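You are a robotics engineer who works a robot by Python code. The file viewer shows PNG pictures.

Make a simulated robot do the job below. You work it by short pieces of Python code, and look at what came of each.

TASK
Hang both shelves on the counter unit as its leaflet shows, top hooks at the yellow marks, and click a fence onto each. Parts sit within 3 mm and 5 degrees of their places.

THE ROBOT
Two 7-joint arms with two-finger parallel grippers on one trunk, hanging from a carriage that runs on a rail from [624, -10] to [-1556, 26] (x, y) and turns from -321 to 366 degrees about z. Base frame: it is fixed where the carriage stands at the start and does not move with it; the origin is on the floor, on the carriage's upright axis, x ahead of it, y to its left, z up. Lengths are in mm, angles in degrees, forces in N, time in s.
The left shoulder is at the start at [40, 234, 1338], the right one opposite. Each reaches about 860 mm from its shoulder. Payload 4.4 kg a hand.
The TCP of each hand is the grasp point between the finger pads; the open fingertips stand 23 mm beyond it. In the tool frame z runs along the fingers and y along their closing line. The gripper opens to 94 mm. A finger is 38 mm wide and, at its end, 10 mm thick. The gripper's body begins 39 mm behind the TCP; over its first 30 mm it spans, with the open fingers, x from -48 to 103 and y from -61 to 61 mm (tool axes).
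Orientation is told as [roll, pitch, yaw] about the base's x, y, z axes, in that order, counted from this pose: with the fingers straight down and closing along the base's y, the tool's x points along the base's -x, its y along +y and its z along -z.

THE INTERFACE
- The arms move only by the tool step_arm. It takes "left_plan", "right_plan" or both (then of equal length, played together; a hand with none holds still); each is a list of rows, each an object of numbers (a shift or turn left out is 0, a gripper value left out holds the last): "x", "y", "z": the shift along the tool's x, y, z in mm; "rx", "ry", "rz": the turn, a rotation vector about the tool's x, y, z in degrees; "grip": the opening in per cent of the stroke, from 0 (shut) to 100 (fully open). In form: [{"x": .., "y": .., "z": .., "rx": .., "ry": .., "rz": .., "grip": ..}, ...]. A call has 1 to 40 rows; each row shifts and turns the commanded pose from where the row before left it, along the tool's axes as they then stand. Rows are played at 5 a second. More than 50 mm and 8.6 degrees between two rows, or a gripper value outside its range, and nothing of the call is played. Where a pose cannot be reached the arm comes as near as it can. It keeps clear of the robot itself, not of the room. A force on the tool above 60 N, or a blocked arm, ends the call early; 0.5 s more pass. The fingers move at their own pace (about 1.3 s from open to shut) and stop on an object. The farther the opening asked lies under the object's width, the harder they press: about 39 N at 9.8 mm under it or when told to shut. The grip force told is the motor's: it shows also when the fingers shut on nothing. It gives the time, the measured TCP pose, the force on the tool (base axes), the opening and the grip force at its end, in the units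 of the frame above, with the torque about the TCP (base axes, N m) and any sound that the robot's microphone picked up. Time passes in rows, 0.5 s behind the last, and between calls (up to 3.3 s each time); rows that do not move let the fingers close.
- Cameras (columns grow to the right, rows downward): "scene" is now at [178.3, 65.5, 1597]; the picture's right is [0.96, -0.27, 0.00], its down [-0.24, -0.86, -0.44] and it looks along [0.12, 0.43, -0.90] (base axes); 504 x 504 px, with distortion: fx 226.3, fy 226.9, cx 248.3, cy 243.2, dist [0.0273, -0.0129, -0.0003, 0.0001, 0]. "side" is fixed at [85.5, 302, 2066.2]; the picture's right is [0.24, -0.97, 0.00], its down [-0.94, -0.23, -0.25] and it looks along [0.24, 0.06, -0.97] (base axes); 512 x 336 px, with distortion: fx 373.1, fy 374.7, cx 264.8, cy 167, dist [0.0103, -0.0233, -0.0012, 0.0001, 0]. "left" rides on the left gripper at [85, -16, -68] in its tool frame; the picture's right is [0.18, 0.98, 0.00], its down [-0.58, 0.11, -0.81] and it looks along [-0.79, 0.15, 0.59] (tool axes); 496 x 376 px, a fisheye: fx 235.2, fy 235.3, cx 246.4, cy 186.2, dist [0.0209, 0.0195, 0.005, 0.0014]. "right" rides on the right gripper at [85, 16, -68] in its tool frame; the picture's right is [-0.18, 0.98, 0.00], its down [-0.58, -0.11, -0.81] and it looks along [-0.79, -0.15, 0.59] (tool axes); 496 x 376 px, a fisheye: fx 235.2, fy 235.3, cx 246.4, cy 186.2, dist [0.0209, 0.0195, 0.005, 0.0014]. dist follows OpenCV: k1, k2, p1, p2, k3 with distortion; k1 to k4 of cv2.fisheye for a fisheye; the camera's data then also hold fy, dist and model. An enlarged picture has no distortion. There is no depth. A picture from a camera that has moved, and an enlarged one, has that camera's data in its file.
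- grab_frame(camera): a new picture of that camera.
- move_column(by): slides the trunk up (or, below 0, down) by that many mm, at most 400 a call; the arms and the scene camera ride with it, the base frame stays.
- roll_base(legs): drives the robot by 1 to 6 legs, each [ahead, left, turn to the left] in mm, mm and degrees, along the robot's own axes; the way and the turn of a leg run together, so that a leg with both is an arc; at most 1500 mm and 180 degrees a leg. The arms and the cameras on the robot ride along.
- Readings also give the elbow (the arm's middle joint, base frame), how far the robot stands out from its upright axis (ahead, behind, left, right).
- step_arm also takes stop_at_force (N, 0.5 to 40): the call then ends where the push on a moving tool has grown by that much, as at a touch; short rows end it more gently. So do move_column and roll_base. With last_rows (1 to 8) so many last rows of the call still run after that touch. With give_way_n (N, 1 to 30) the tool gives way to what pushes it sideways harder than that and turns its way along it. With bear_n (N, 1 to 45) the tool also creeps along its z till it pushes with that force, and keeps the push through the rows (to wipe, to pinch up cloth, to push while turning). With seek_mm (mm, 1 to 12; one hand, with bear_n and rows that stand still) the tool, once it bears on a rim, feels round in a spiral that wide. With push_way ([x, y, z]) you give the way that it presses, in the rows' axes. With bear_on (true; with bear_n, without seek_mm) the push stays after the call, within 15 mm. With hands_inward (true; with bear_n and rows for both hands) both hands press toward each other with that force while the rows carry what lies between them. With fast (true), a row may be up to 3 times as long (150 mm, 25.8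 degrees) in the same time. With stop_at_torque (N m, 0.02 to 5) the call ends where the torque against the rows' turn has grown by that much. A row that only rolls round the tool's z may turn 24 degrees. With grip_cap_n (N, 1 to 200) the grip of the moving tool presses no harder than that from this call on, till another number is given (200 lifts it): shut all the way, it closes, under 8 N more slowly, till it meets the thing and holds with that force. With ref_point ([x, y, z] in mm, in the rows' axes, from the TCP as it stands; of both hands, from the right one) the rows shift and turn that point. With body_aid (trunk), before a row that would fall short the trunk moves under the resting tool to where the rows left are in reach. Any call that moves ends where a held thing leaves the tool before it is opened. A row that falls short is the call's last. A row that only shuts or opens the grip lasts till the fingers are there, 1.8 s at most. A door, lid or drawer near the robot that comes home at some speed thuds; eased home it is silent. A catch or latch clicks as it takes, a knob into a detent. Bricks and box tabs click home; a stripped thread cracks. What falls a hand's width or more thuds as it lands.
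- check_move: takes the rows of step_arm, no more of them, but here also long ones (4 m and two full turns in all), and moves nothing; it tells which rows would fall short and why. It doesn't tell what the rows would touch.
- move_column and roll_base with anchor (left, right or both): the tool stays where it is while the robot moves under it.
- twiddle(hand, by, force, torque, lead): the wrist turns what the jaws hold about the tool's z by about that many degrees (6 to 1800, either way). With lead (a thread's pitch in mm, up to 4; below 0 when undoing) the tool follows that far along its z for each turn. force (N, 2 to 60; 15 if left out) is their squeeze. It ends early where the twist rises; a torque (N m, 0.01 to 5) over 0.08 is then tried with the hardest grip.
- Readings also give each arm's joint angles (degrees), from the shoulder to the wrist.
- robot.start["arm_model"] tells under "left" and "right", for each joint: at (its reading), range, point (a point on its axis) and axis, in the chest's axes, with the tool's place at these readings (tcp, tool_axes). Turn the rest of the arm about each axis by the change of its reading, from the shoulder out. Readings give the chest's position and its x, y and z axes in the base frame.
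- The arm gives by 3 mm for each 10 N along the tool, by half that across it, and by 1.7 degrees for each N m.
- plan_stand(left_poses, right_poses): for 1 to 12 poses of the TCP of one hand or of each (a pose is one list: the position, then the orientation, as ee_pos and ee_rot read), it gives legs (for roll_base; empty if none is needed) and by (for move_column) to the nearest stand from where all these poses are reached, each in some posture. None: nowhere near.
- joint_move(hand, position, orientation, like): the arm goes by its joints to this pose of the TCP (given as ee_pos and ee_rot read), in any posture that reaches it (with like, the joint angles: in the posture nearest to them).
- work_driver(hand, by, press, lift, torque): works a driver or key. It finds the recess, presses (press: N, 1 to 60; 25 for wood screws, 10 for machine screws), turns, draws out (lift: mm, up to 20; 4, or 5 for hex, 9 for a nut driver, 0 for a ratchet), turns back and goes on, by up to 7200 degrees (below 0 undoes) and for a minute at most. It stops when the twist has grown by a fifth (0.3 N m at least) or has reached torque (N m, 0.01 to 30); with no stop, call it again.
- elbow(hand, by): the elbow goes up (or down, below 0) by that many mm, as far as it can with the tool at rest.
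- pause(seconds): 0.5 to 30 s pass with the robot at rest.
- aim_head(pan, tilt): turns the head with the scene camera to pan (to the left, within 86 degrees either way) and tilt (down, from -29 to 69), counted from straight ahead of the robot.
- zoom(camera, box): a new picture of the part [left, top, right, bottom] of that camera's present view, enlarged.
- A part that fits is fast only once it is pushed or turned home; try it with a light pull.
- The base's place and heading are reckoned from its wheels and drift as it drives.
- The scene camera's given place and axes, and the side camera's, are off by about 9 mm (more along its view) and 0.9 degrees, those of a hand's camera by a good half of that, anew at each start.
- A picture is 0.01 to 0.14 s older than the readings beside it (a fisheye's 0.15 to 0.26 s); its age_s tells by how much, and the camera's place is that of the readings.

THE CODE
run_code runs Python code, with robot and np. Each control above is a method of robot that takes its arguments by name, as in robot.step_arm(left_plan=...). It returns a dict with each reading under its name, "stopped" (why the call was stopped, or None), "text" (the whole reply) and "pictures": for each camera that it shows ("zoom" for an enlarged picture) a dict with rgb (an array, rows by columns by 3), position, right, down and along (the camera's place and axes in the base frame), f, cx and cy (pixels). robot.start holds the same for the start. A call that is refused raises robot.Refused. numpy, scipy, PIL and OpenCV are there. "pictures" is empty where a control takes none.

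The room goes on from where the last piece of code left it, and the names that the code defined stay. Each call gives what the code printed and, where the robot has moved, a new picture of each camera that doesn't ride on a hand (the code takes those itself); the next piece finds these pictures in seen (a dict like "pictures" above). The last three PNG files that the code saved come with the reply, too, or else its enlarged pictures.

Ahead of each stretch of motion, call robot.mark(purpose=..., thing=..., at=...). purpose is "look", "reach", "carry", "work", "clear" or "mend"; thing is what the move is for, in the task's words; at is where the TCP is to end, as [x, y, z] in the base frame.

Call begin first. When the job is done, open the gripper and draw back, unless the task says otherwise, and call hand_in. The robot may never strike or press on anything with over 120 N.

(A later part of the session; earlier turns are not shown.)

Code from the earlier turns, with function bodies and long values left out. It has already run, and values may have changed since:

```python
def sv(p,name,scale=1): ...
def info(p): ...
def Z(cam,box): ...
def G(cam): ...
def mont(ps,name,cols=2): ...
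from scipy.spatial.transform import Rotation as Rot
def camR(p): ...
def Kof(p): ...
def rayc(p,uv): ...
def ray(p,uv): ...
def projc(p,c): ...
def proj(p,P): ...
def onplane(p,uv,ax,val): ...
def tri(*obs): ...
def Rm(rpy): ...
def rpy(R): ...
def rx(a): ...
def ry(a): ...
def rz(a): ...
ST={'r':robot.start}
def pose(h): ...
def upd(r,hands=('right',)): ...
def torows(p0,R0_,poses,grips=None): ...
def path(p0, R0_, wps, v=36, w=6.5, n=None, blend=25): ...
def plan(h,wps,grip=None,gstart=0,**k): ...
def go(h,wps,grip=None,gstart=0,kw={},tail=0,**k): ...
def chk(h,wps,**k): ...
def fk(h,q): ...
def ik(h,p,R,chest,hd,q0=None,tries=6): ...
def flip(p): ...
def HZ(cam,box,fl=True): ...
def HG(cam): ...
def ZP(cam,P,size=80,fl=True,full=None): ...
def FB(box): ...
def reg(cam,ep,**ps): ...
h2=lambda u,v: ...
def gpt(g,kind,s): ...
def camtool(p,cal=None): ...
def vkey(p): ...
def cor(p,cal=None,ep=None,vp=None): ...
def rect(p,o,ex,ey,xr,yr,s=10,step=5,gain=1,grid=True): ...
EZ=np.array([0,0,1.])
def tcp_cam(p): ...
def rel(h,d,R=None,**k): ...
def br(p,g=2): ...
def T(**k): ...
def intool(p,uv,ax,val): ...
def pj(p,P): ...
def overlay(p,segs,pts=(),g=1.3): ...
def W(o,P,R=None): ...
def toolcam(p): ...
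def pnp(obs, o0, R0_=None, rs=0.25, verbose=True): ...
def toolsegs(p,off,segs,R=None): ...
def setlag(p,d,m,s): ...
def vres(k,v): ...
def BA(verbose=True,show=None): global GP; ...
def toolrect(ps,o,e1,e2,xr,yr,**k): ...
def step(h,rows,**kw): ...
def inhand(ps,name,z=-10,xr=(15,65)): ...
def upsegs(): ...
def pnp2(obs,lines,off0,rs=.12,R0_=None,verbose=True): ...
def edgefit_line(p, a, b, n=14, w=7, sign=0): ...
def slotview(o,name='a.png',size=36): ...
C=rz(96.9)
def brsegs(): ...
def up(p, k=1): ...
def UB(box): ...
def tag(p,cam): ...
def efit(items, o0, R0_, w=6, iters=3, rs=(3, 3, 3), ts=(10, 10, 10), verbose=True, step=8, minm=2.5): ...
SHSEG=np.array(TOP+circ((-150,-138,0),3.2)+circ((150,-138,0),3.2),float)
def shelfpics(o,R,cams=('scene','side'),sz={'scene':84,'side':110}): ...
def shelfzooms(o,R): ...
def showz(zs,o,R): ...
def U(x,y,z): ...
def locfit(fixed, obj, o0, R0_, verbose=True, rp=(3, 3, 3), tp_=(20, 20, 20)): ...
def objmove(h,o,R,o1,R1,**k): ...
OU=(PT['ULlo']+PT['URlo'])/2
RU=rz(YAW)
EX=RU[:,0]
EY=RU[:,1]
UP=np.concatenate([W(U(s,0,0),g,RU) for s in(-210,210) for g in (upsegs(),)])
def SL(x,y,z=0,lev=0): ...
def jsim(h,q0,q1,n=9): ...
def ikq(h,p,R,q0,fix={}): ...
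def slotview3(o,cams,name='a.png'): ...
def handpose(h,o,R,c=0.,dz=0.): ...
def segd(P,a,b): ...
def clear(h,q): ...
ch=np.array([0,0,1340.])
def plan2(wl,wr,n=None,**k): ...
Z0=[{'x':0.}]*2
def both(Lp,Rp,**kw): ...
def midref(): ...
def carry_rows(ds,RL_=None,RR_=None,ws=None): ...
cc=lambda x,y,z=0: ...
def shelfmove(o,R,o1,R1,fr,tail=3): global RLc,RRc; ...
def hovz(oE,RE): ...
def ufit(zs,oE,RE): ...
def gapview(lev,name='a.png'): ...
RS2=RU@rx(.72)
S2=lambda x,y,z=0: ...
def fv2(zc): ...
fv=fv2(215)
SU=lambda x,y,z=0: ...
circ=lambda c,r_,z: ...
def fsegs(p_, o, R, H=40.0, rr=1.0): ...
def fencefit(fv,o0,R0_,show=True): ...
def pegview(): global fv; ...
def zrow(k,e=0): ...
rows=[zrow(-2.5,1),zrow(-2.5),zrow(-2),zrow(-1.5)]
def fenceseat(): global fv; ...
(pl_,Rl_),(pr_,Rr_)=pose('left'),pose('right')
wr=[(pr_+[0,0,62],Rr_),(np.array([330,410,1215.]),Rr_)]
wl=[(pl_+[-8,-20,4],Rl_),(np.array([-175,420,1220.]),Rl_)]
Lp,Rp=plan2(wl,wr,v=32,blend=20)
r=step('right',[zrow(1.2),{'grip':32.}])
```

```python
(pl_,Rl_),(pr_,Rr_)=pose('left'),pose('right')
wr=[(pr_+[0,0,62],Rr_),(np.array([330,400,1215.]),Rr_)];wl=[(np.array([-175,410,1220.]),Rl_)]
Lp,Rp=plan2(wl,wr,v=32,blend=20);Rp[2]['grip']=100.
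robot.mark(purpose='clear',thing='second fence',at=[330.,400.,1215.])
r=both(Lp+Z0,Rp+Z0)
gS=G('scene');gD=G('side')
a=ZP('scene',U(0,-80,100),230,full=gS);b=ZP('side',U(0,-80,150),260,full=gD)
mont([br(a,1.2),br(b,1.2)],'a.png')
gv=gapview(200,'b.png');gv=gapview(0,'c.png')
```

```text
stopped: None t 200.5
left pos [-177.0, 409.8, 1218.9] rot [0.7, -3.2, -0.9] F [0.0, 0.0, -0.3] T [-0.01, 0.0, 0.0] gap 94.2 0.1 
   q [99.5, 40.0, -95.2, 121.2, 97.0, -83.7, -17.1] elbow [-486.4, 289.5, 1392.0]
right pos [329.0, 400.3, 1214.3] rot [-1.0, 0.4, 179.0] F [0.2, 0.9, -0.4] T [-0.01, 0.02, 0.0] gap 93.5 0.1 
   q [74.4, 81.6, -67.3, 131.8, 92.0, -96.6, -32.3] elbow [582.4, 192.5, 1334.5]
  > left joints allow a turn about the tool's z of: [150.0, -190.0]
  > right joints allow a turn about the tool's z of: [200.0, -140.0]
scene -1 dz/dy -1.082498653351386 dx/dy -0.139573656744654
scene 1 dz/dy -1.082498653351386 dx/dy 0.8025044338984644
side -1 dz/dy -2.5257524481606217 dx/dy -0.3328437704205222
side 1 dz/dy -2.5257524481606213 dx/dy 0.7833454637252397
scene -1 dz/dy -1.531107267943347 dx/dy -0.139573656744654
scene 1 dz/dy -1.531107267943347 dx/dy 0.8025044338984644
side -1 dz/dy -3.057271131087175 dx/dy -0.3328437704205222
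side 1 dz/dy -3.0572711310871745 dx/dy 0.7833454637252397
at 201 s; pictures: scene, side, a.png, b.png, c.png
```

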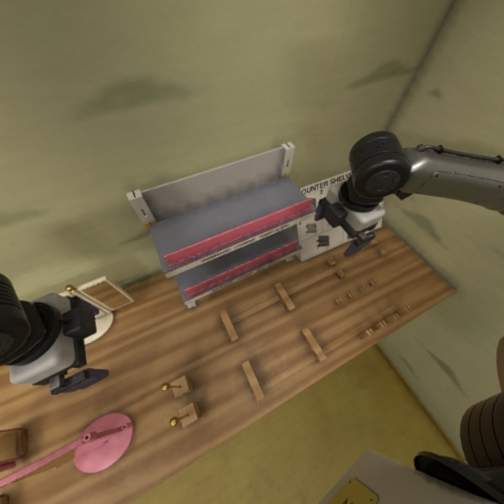

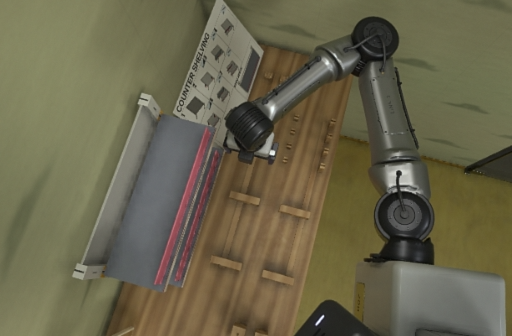

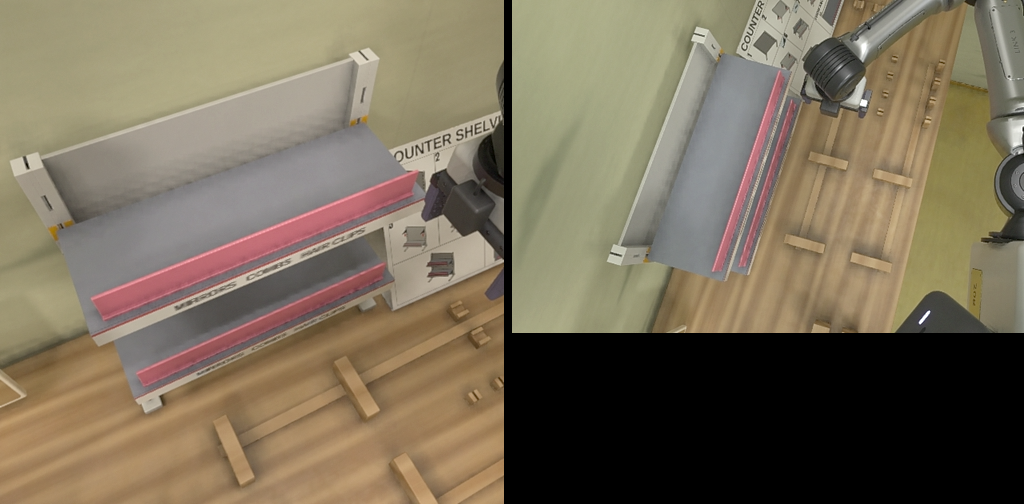

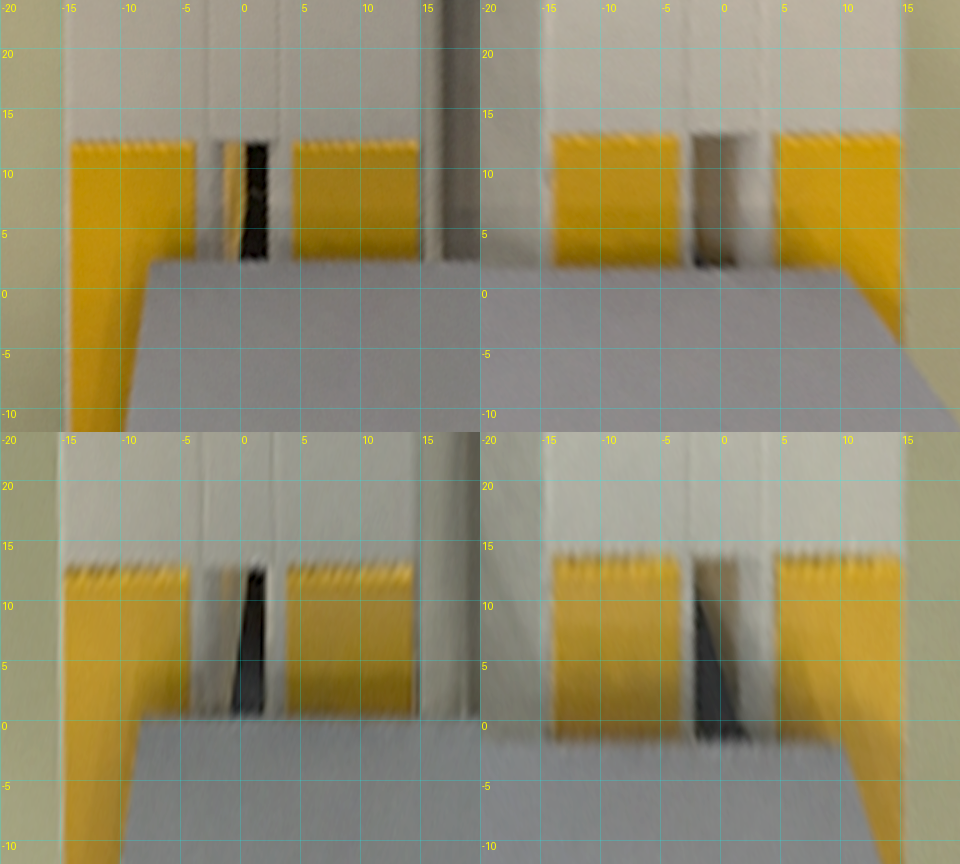

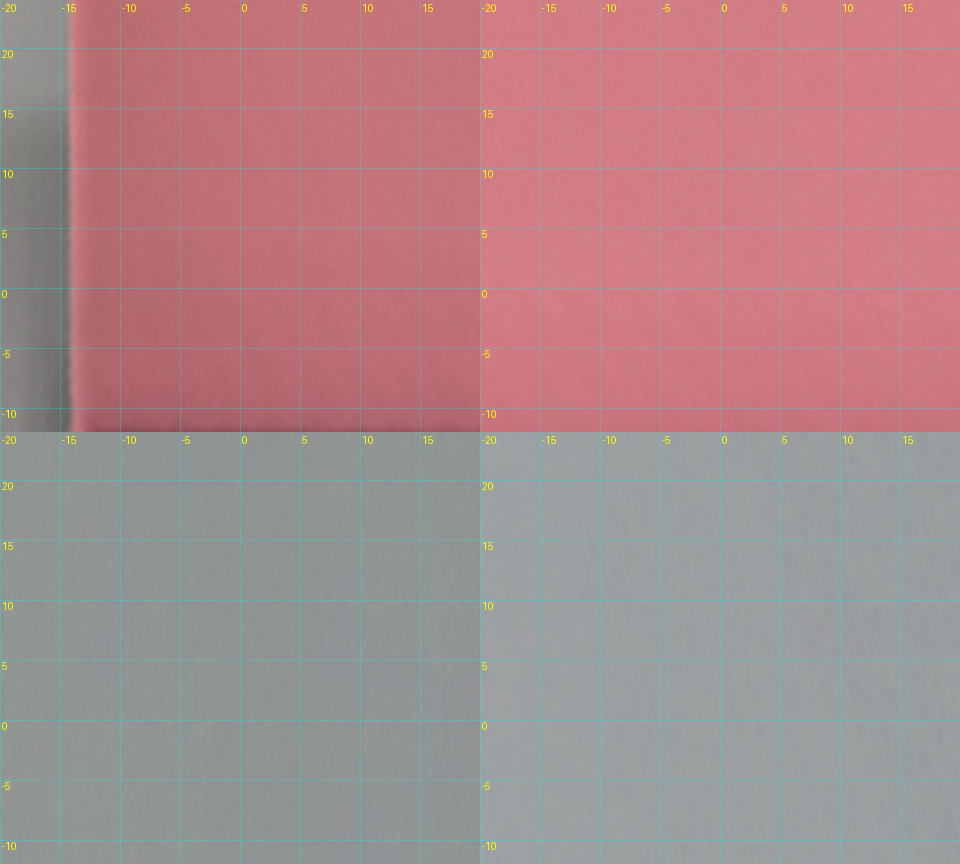

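```python
gS=G('scene');gD=G('side');gL=G('left');gR=G('right')
lz=[tag(ZP('scene',U(s*190,-150,0),44,full=gS),'scene') for s in(-1,1)]+[tag(ZP('side',U(s*195,-150,0),50,full=gD),'side') for s in(-1,1)]
oN=U(0,-2.3,5);RN=RU@rx(.7)
sg=np.array([((-215,-153,0),(215,-153,0)),((-217,-150,0),(-217,-110,0)),((217,-150,0),(217,-110,0))],float)
o6,R6=efit([(cor(p_),sg) for p_ in lz],oN,RN,w=5,rs=(.05,.2,.5));print('lower shelf',RU.T@(o6-OU),Rot.from_matrix(RU.T@R6).as_euler('xyz',degrees=True))
mont([overlay(cor(p_),np.concatenate([W(oN,SHSEG,RN),UP[np.abs(UP[:,:,2]-(OU[2]-127.45)).max(1)<1],fsegs(cor(p_),oN+RN@[0,-138,0],RN)@RN.T+oN+RN@[0,-138,0]]),g=1.15) for p_ in lz],'a.png')
uz=[tag(ZP('scene',U(s*190,-145,215),44,full=gS),'scene') for s in(-1,1)]+[tag(ZP('side',U(s*195,-145,215),50,full=gD),'side') for s in(-1,1)]
oN2=U(0,-2.3,205)
mont([overlay(cor(p_),np.concatenate([W(oN2,SHSEG,RN),fsegs(cor(p_),oN2+RN@[0,-138,0],RN)@RN.T+oN2+RN@[0,-138,0]]),g=1.15) for p_ in uz],'b.png')
mont([br(HZ('left',[170,0,470,260]),1.3),br(HZ('right',[30,0,330,260]),1.3)],'c.png')
```

```text
fit [173.11 673.14 927.31] rot [ 0.7   0.02 -1.05] n 199 med px 0.2368091409879196 sd [0.21 0.36 0.89 0.05 0.18 0.08]
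lower shelf [-1.32 -3.83  7.11] [ 0.7   0.02 -0.04]
at 201 s; pictures: a.png, b.png, c.png
```

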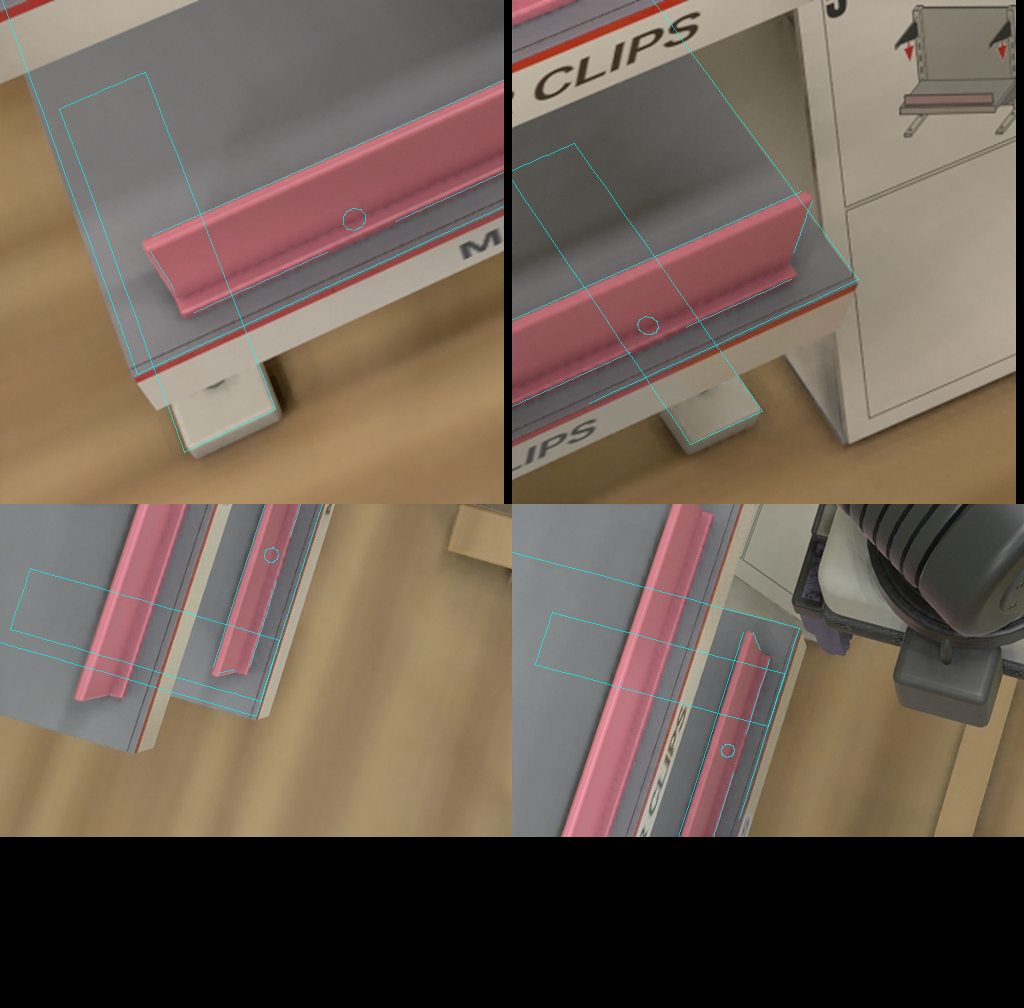

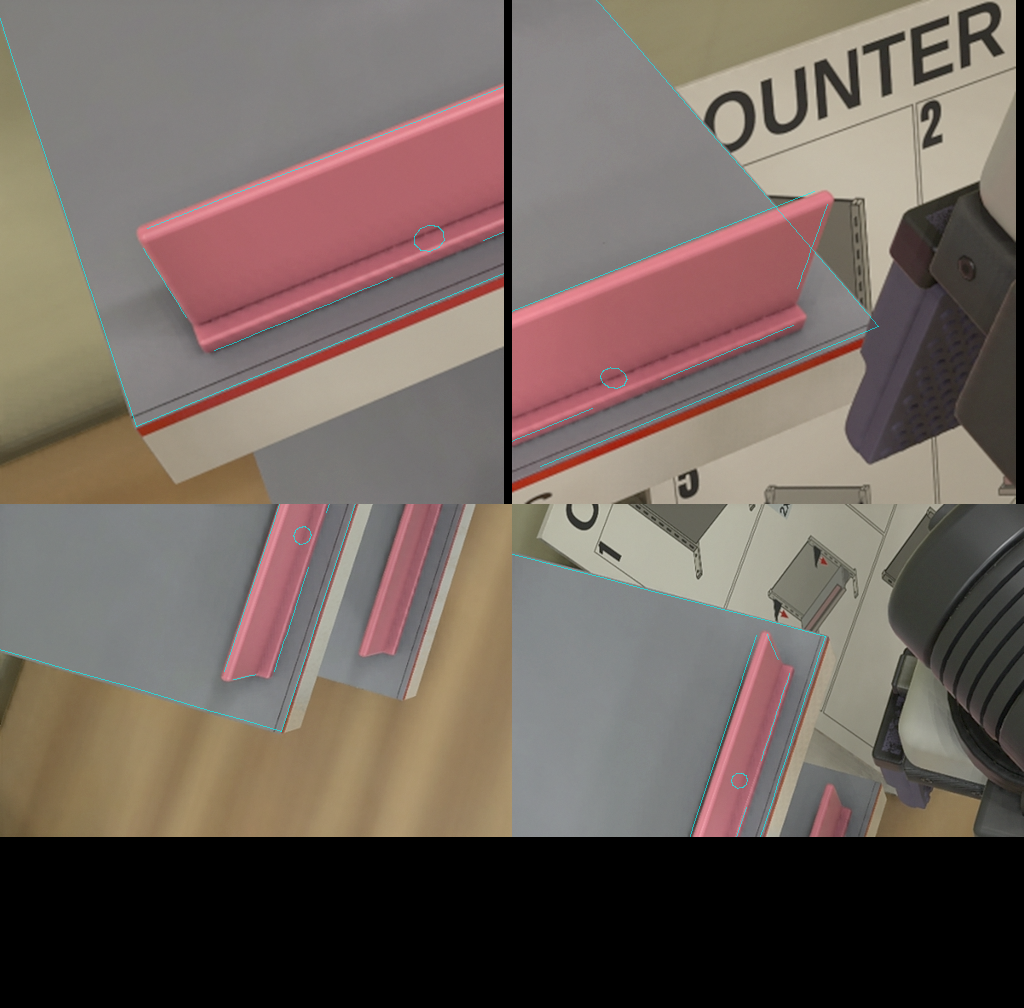

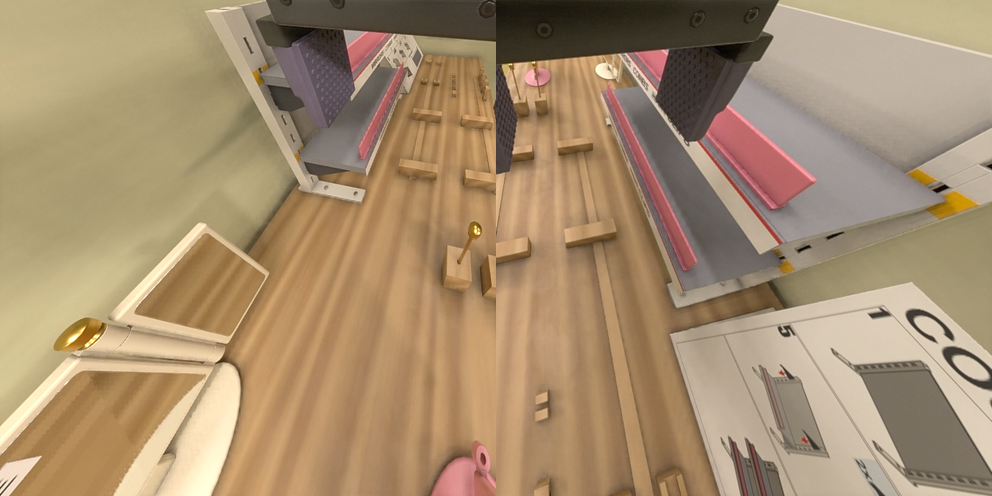

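```python
zl=tag(ZP('left',U(-212,-10,-5),30,full=gL),'left');zr=tag(ZP('right',U(212,-10,-5),30,full=gR),'right')
for p_,s in((zl,-1),(zr,1)):
    d_=RU.T@(U(s*210,0,0)-cor(p_)['position']);print(s,'dz/dy',d_[2]/d_[1],'dx/dy',d_[0]/d_[1])
mont([br(zl,1.4),br(zr,1.4)]+[rect(cor(p_),U(s*210,0,0),EX,EZ,(-20,20),(-16,24),s=12,gain=1.3,step=5) for p_,s in((zl,-1),(zr,1))],'a.png')
```

```text
-1 dz/dy -1.2415515810023896 dx/dy 0.7676246805310916
1 dz/dy -1.2124286271962483 dx/dy -0.08184138380407732
at 201 s; pictures: a.png
```

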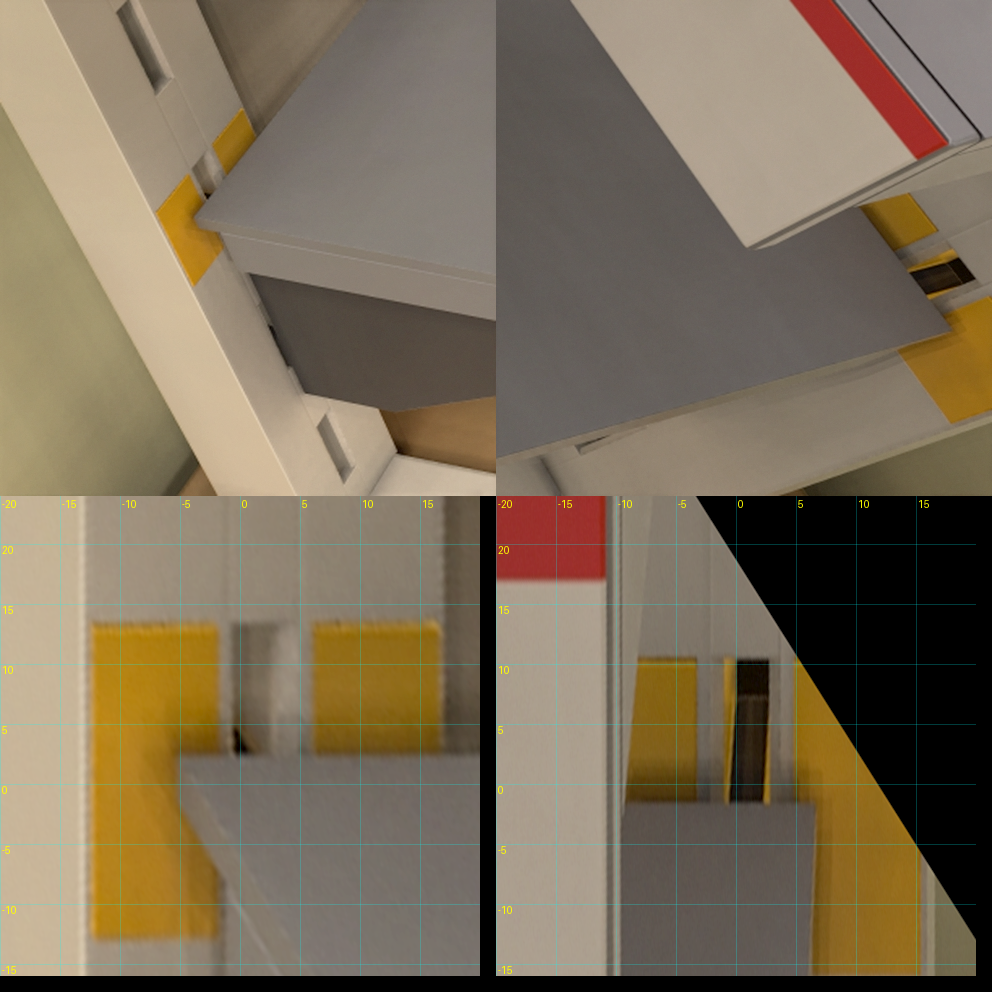

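```python
RP=RU@rx(35)@Rm([0,0,180]);tipT=np.array([0,-57,23.])
cP=U(-55,-155.9,-8)
pP=cP-RP@tipT-EY*7-EX*3
print(pP,rpy(RP))
pr_,Rr_=pose('right')
wr=[(pP-EY*30+[0,0,15],RP),(pP,RP)]
qr=ST['r']['right_joint angles']
for q_,Qn in path(pr_,Rr_,wr,v=34,blend=25):
    qr,e_=ikq('right',q_,Qn,qr);pts=fk('right',qr)[2]@C.T+ch
    print(q_.round(),'tip',(RU.T@(q_+Qn@tipT-OU)).round(),'body',(RU.T@(q_+Qn@[0,-70,-60]-OU)).round(),'low',(q_+Qn@[0,57,23]).round(),qr.round(),'wrist',(RU.T@(pts[5]-OU)).round())
print(robot.check_move(right_plan=plan('right',wr+[(pP+EY*12+EX*5,RP)],v=34,blend=25))['text'])
```

```text
[112.57 455.22 898.35] [-35.     0.   178.99]
[ 321.  401. 1204.] tip [ 152. -215.  263.] body [ 151. -205.  346.] low [ 321.  345. 1179.] [ 74.  81. -68. 133.  91. -96. -31.] wrist [ 151. -279.  445.]
[ 306.  403. 1183.] tip [ 137. -213.  244.] body [ 136. -207.  328.] low [ 305.  348. 1155.] [ 72.  79. -69. 135.  85. -93. -28.] wrist [ 135. -285.  424.]
[ 287.  405. 1156.] tip [ 117. -210.  221.] body [ 117. -208.  305.] low [ 286.  352. 1126.] [ 69.  77. -72. 136.  78. -89. -23.] wrist [ 116. -291.  396.]
[ 268.  407. 1130.] tip [  98. -208.  197.] body [  98. -210.  281.] low [ 267.  356. 1097.] [ 66.  74. -74. 137.  70. -87. -19.] wrist [  97. -298.  369.]
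[ 249.  410. 1103.] tip [  79. -205.  174.] body [  79. -212.  258.] low [ 248.  359. 1067.] [ 63.  70. -76. 138.  62. -85. -15.] wrist [  78. -304.  340.]
[ 230.  412. 1077.] tip [  60. -203.  151.] body [  60. -214.  234.] low [ 229.  364. 1038.] [ 60.  67. -78. 137.  54. -84. -11.] wrist [  59. -310.  312.]
[ 211.  414. 1050.] tip [  41. -201.  127.] body [  41. -216.  210.] low [ 210.  368. 1010.] [ 57.  63. -81. 136.  46. -84.  -8.] wrist [  40. -317.  283.]
[ 192.  416. 1024.] tip [  22. -199.  104.] body [  22. -219.  186.] low [191. 372. 981.] [ 54.  59. -83. 134.  38. -84.  -5.] wrist [  21. -323.  253.]
[173. 418. 997.] tip [   3. -197.   81.] body [   3. -221.  161.] low [172. 377. 952.] [ 51.  55. -85. 132.  30. -84.  -2.] wrist [   2. -328.  223.]
[154. 420. 971.] tip [ -16. -196.   58.] body [ -17. -224.  137.] low [153. 381. 923.] [ 49.  50. -87. 128.  23. -83.   0.] wrist [ -17. -334.  193.]
[134. 423. 944.] tip [ -36. -194.   34.] body [ -36. -227.  112.] low [134. 386. 895.] [ 46.  46. -89. 124.  16. -83.   2.] wrist [ -36. -340.  162.]
[116. 426. 919.] tip [ -54. -192.   12.] body [ -54. -228.   88.] low [116. 392. 867.] [ 44.  43. -90. 120.  10. -82.   4.] wrist [ -54. -343.  132.]
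[112. 444. 904.] tip [ -58. -175.   -2.] body [ -58. -212.   73.] low [112. 410. 853.] [ 44.  41. -90. 115.  10. -79.   4.] wrist [ -58. -327.  117.]
[113. 455. 898.] tip [ -58. -163.   -8.] body [ -58. -200.   67.] low [112. 422. 847.] [ 45.  40. -90. 113.  10. -77.   3.] wrist [ -58. -316.  111.]
every row is in reach
at 201 s; pictures: scene, side
```

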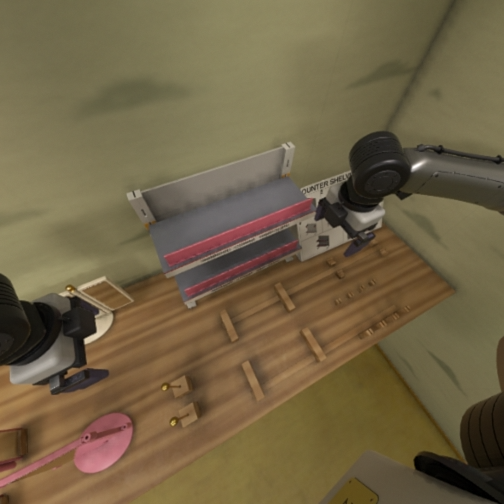

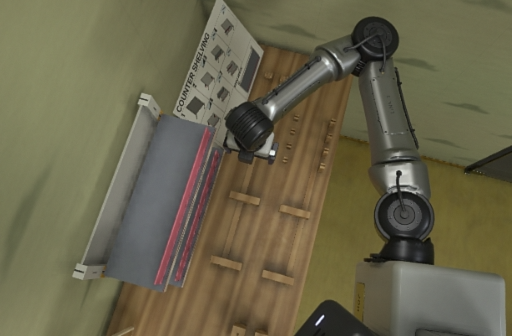

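```python
pP=cP-RP@tipT-EY*8-EX*3
robot.mark(purpose='reach',thing='lower shelf',at=[float(v) for v in pP])
r=go('right',[(pP-EY*28+[0,0,15],RP),(pP,RP)],v=34,blend=25,tail=2)
pr_,Rr_=pose('right');print('tip',RU.T@(pr_+Rr_@tipT-OU))
gR=HG('right');gL=G('left');gS=G('scene')
zr=tag(ZP('right',cP,90,full=gR),'right');zl=tag(ZP('left',cP,40,full=gL),'left')
mont([br(gR,1.3),br(zr,1.4),br(zl,1.4)],'a.png')
def lowcorner(name='b.png'):
    gL=G('left');gS=G('scene');gD=G('side')
    zl=tag(ZP('left',U(-212,-10,-5),30,full=gL),'left')
    lz=[tag(ZP('scene',U(s*205,-150,0),30,full=gS),'scene') for s in(-1,1)]+[tag(ZP('side',U(s*205,-150,0),30,full=gD),'side') for s in(-1,1)]
    ims=[rect(cor(zl),U(-210,0,0),EX,EZ,(-14,14),(-8,20),s=12,gain=1.3,step=5)]+[rect(cor(p_),U(s*217,-155.3,3.1),EX,EY,(-14,14),(-10,18),s=12,gain=1.2,step=5) for p_,s in zip(lz,(-1,1,-1,1))]
    mont(ims,name,3)
lowcorner()
```

```text
stopped: None t 203.8
right pos [113.5, 453.3, 897.8] rot [-35.0, -0.2, 178.9] F [0.8, -1.2, -0.4] T [0.02, 0.01, -0.04] gap 93.5 0.1 
   q [44.7, 40.4, -90.9, 112.1, 9.6, -76.4, 4.2] elbow [420.0, 307.7, 1127.6]
  > right joints allow a turn about the tool's z of: [250.0, -220.0]
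tip [ -56.9  -164.8    -8.55]
at 204 s; pictures: scene, side, a.png, b.png
```

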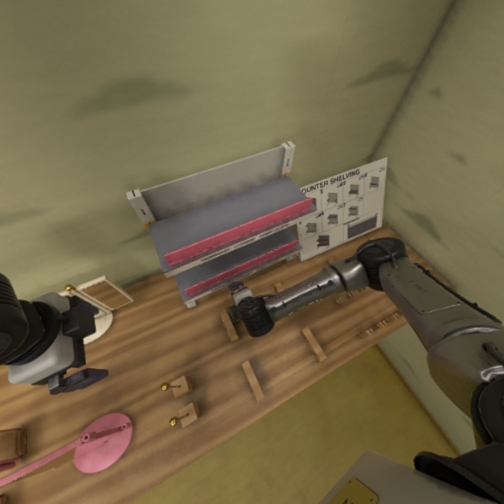

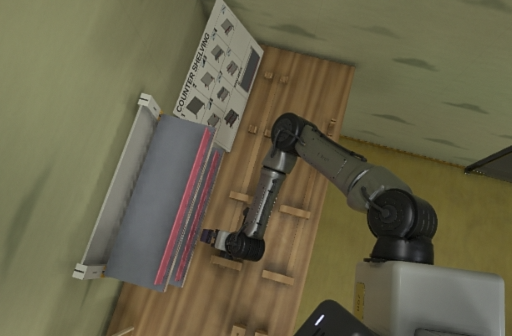

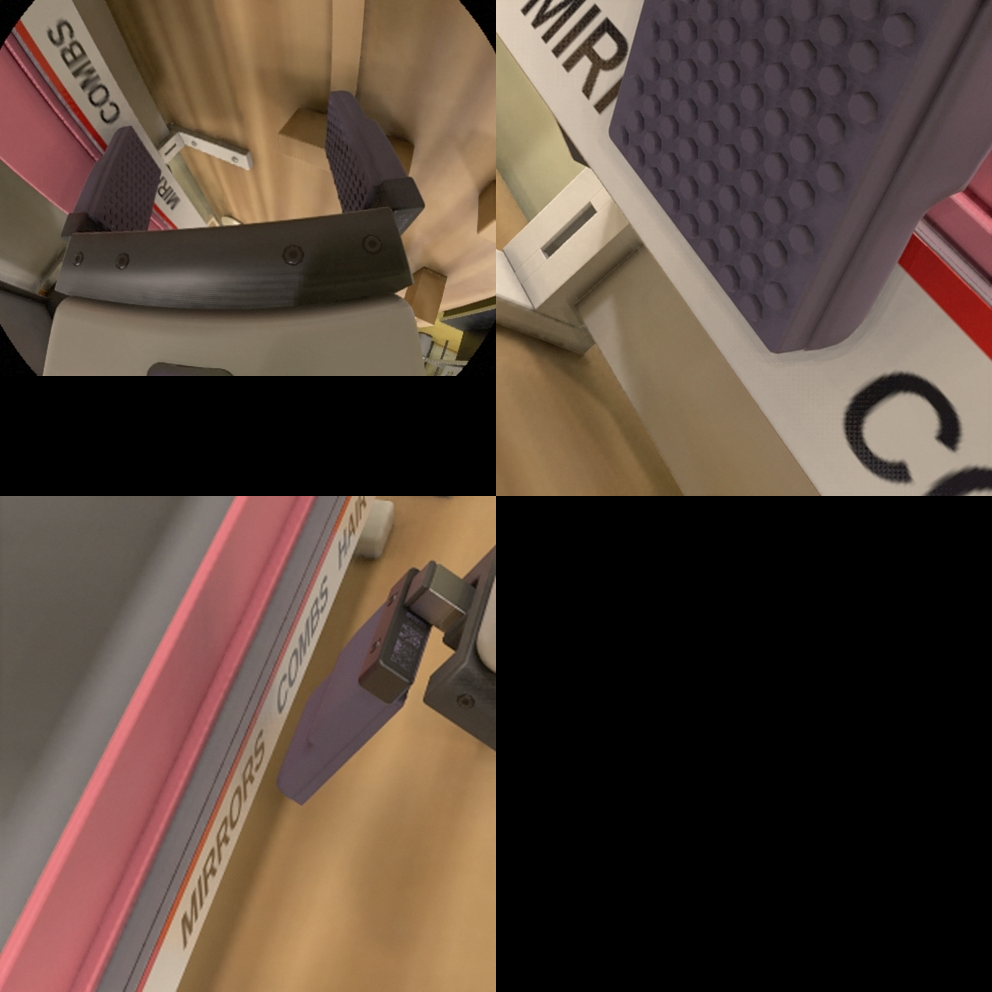

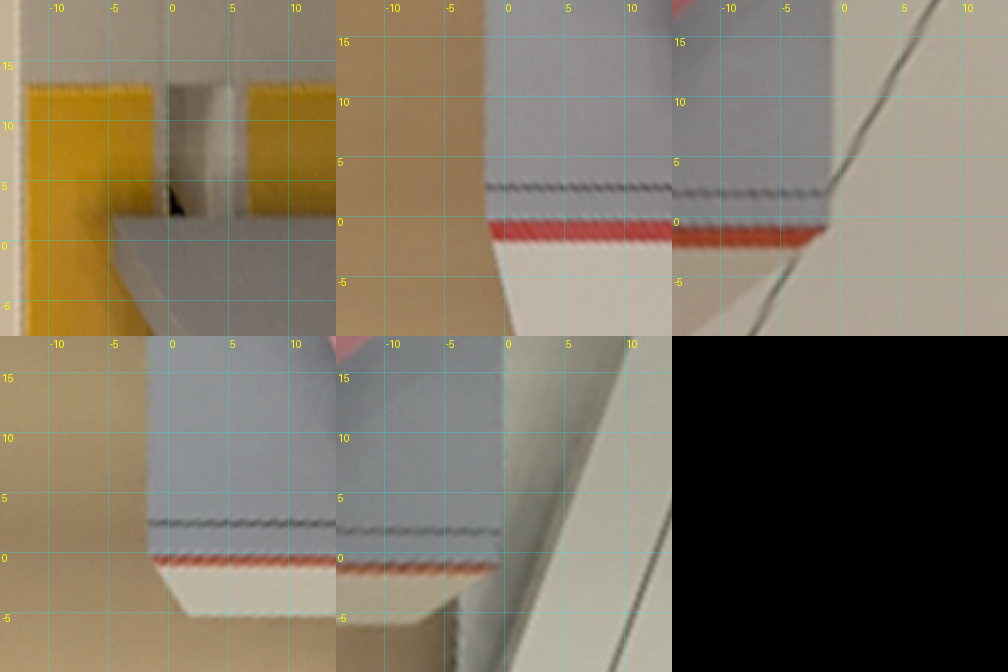

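```python
pr_,Rr_=pose('right');dv=Rr_.T@(EY*np.cos(np.radians(25))+EX*np.sin(np.radians(25)))
mk=lambda k:dict(x=float(dv[0]*k),y=float(dv[1]*k),z=float(dv[2]*k))
robot.mark(purpose='work',thing='lower shelf',at=[float(v) for v in pr_+Rr_@dv*14])
r=step('right',[mk(3),mk(3),mk(2)]+[mk(1)]*11,stop_at_force=7)
pr_,Rr_=pose('right');print('tip',RU.T@(pr_+Rr_@tipT-OU))
lowcorner()
```

```text
stopped: stopped in row 12 (right hand): the force on the tool changed by as much as was asked; the commanded pose now lies on the row's line, as far along as the tool got t 206.8
right pos [119.2, 464.8, 897.0] rot [-35.2, 0.0, 179.2] F [-0.7, -3.5, 0.8] T [0.06, -0.02, 0.06] gap 93.4 0.0 
   q [45.4, 40.9, -90.4, 110.8, 10.5, -74.6, 3.0] elbow [418.9, 309.4, 1128.1]
  > right joints allow a turn about the tool's z of: [250.0, -220.0]
  > stopped in row 12 (right hand): the force on the tool changed by as much as was asked; the commanded pose now lies on the row's line, as far along as the tool got
tip [ -51.76 -153.25   -9.14]
at 207 s; pictures: scene, side, b.png
```

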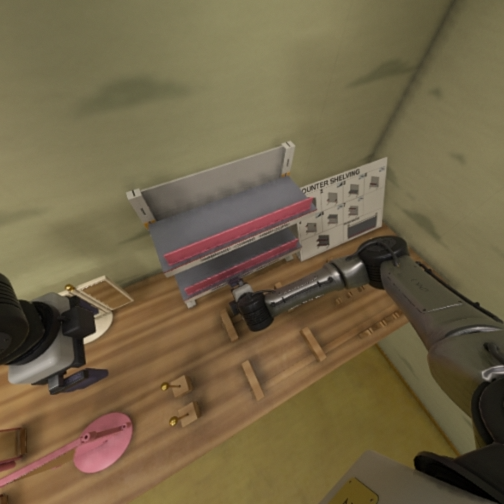

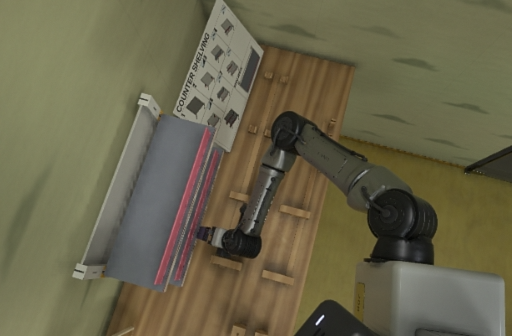

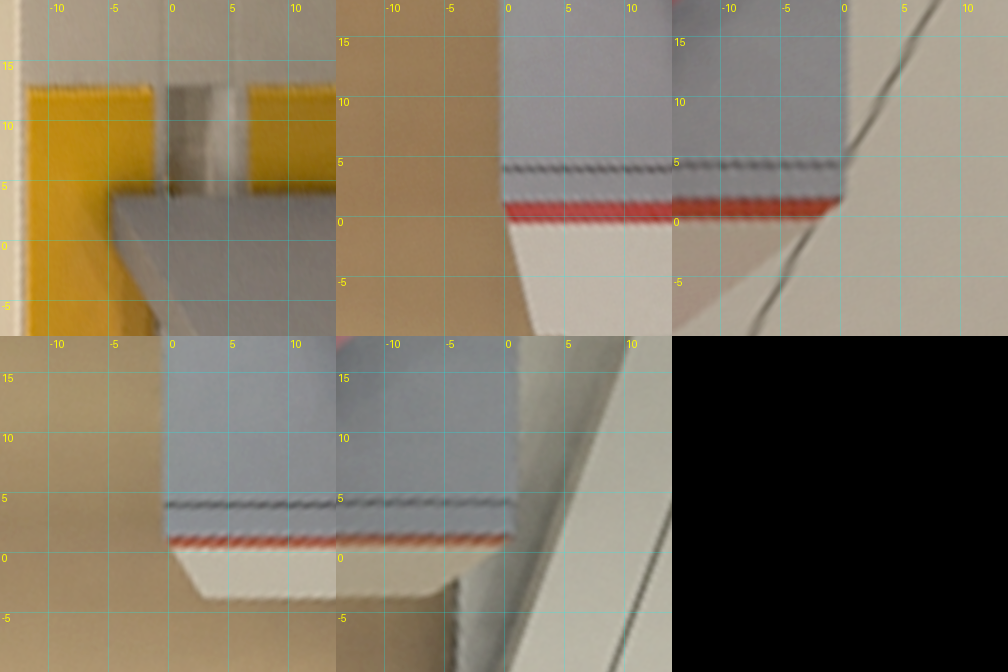

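```python
pr_,Rr_=pose('right')
wr=[(pr_-EY*35+[0,0,5],Rr_),(np.array([190.,350.,975.]),Rr_)]
print(robot.check_move(right_plan=plan('right',wr,v=30,blend=20))['text'])
robot.mark(purpose='clear',thing='lower shelf',at=[190.,350.,975.])
r=go('right',wr,v=30,blend=20,tail=2)
lowcorner('b.png');gv=gapview(200,'c.png')
gS=G('scene');gD=G('side');gL=G('left')
a=ZP('scene',U(0,-80,100),230,full=gS);b=ZP('side',U(0,-80,150),260,full=gD)
mont([br(a,1.2),br(b,1.2),br(tag(ZP('left',U(-200,-80,-10),90,full=gL),'left'),1.4),br(G('right'),1.3)],'a.png')
```

```text
every row is in reach
stopped: None t 208.8
right pos [189.5, 350.4, 977.4] rot [-35.2, 0.0, 179.1] F [-0.4, -1.2, 0.7] T [0.01, 0.01, 0.0] gap 93.5 0.0 
   q [41.8, 57.8, -92.6, 139.6, 4.8, -86.1, 7.1] elbow [507.0, 250.8, 1173.0]
  > right joints allow a turn about the tool's z of: [260.0, -210.0]
scene -1 dz/dy -1.0766419149981068 dx/dy -0.1395472350878889
scene 1 dz/dy -1.0766419149981066 dx/dy 0.8023157466340617
side -1 dz/dy -2.5257524481606217 dx/dy -0.3328437704205222
side 1 dz/dy -2.5257524481606213 dx/dy 0.7833454637252397
at 209 s; pictures: scene, side, b.png, c.png, a.png
```

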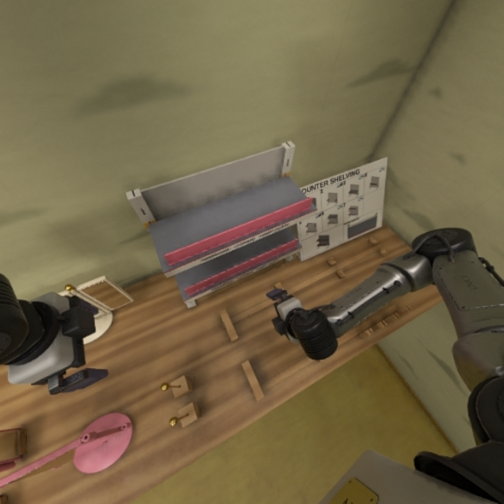

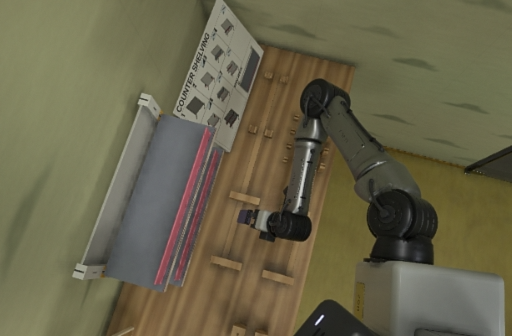

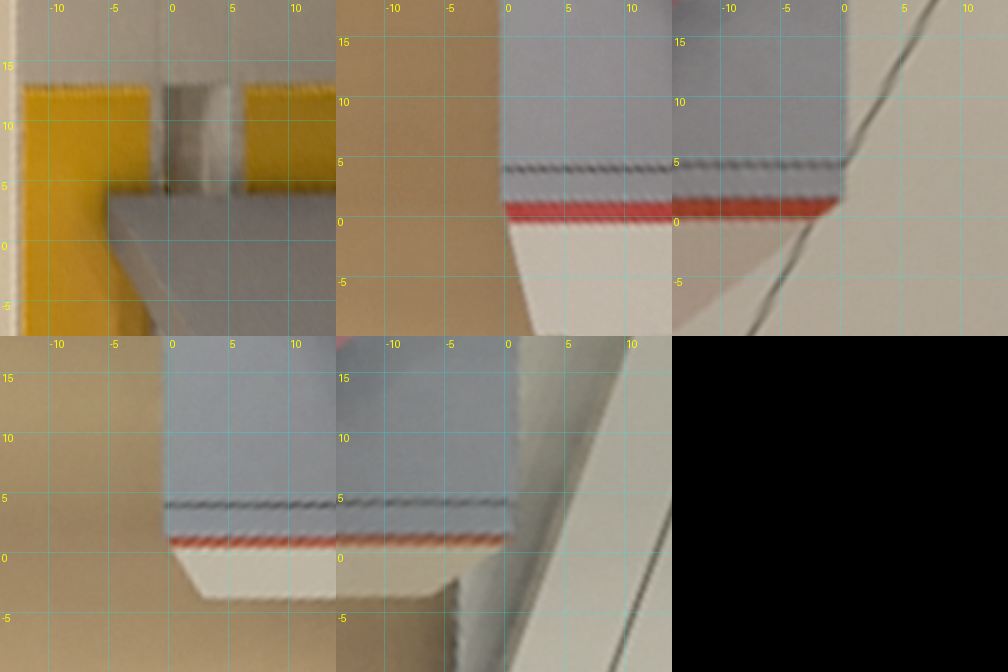

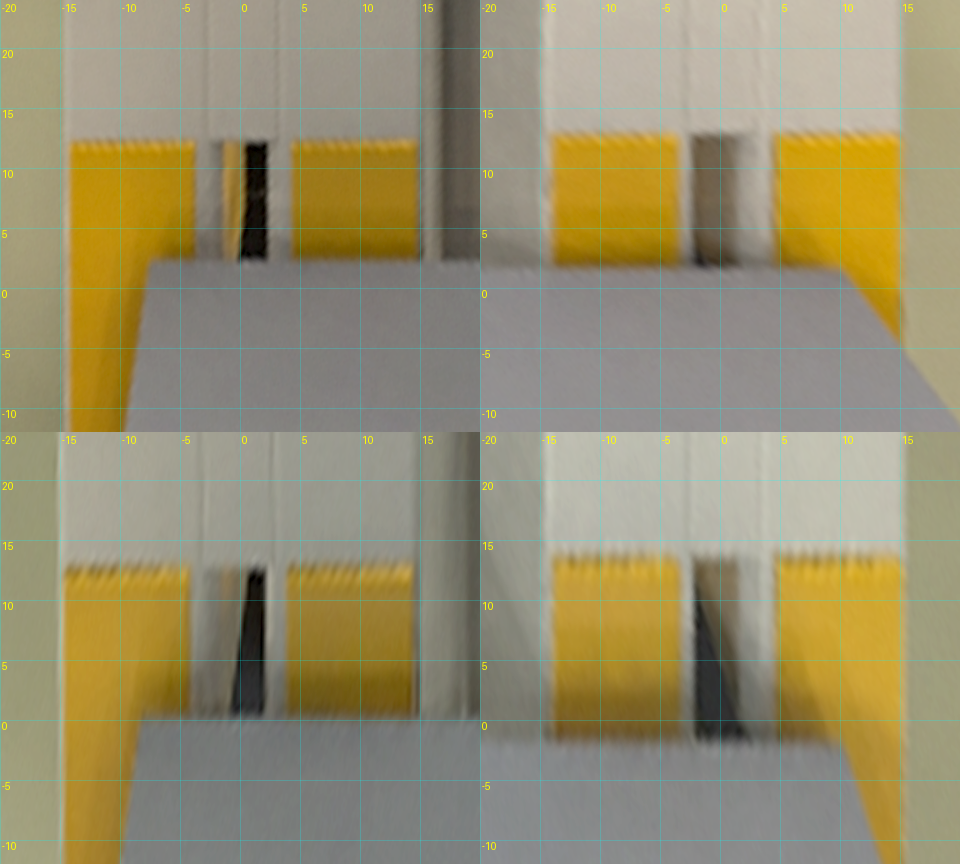

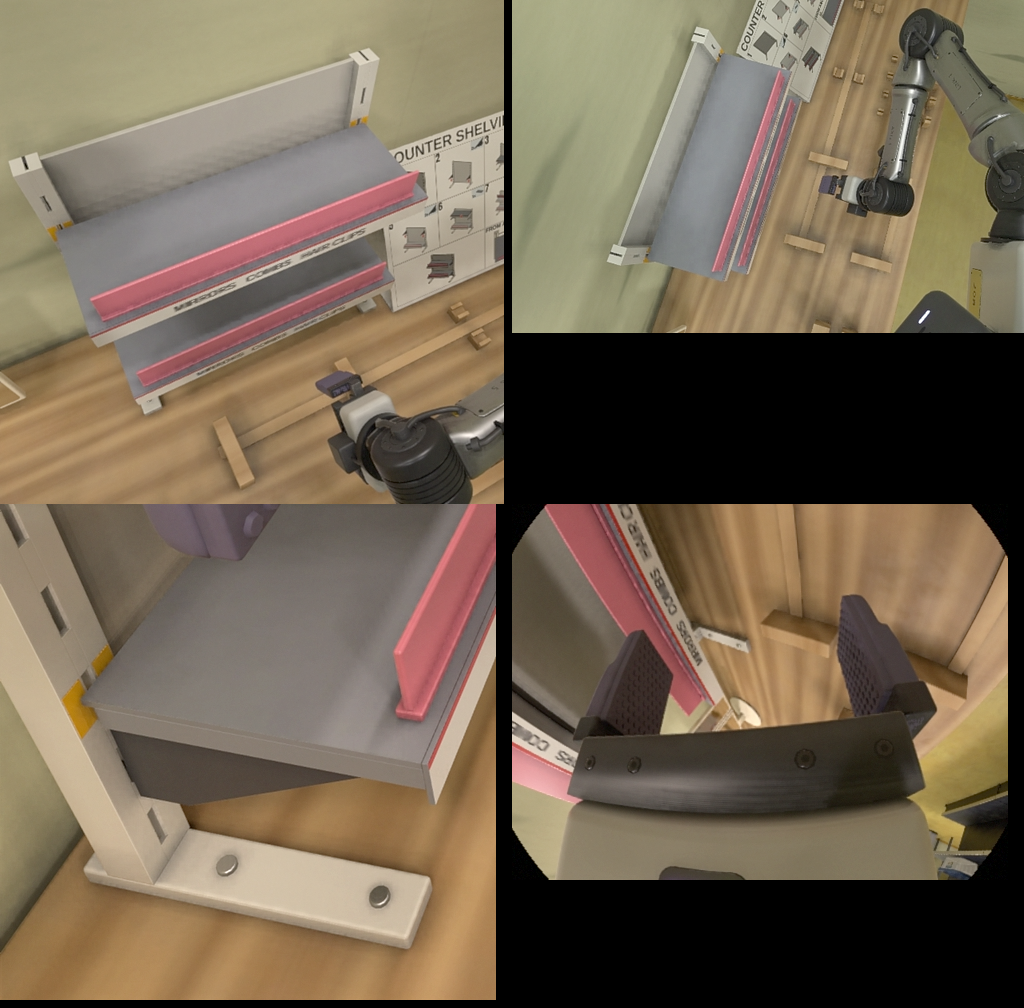

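Request:
hand_in()

```text
Handed in.
```

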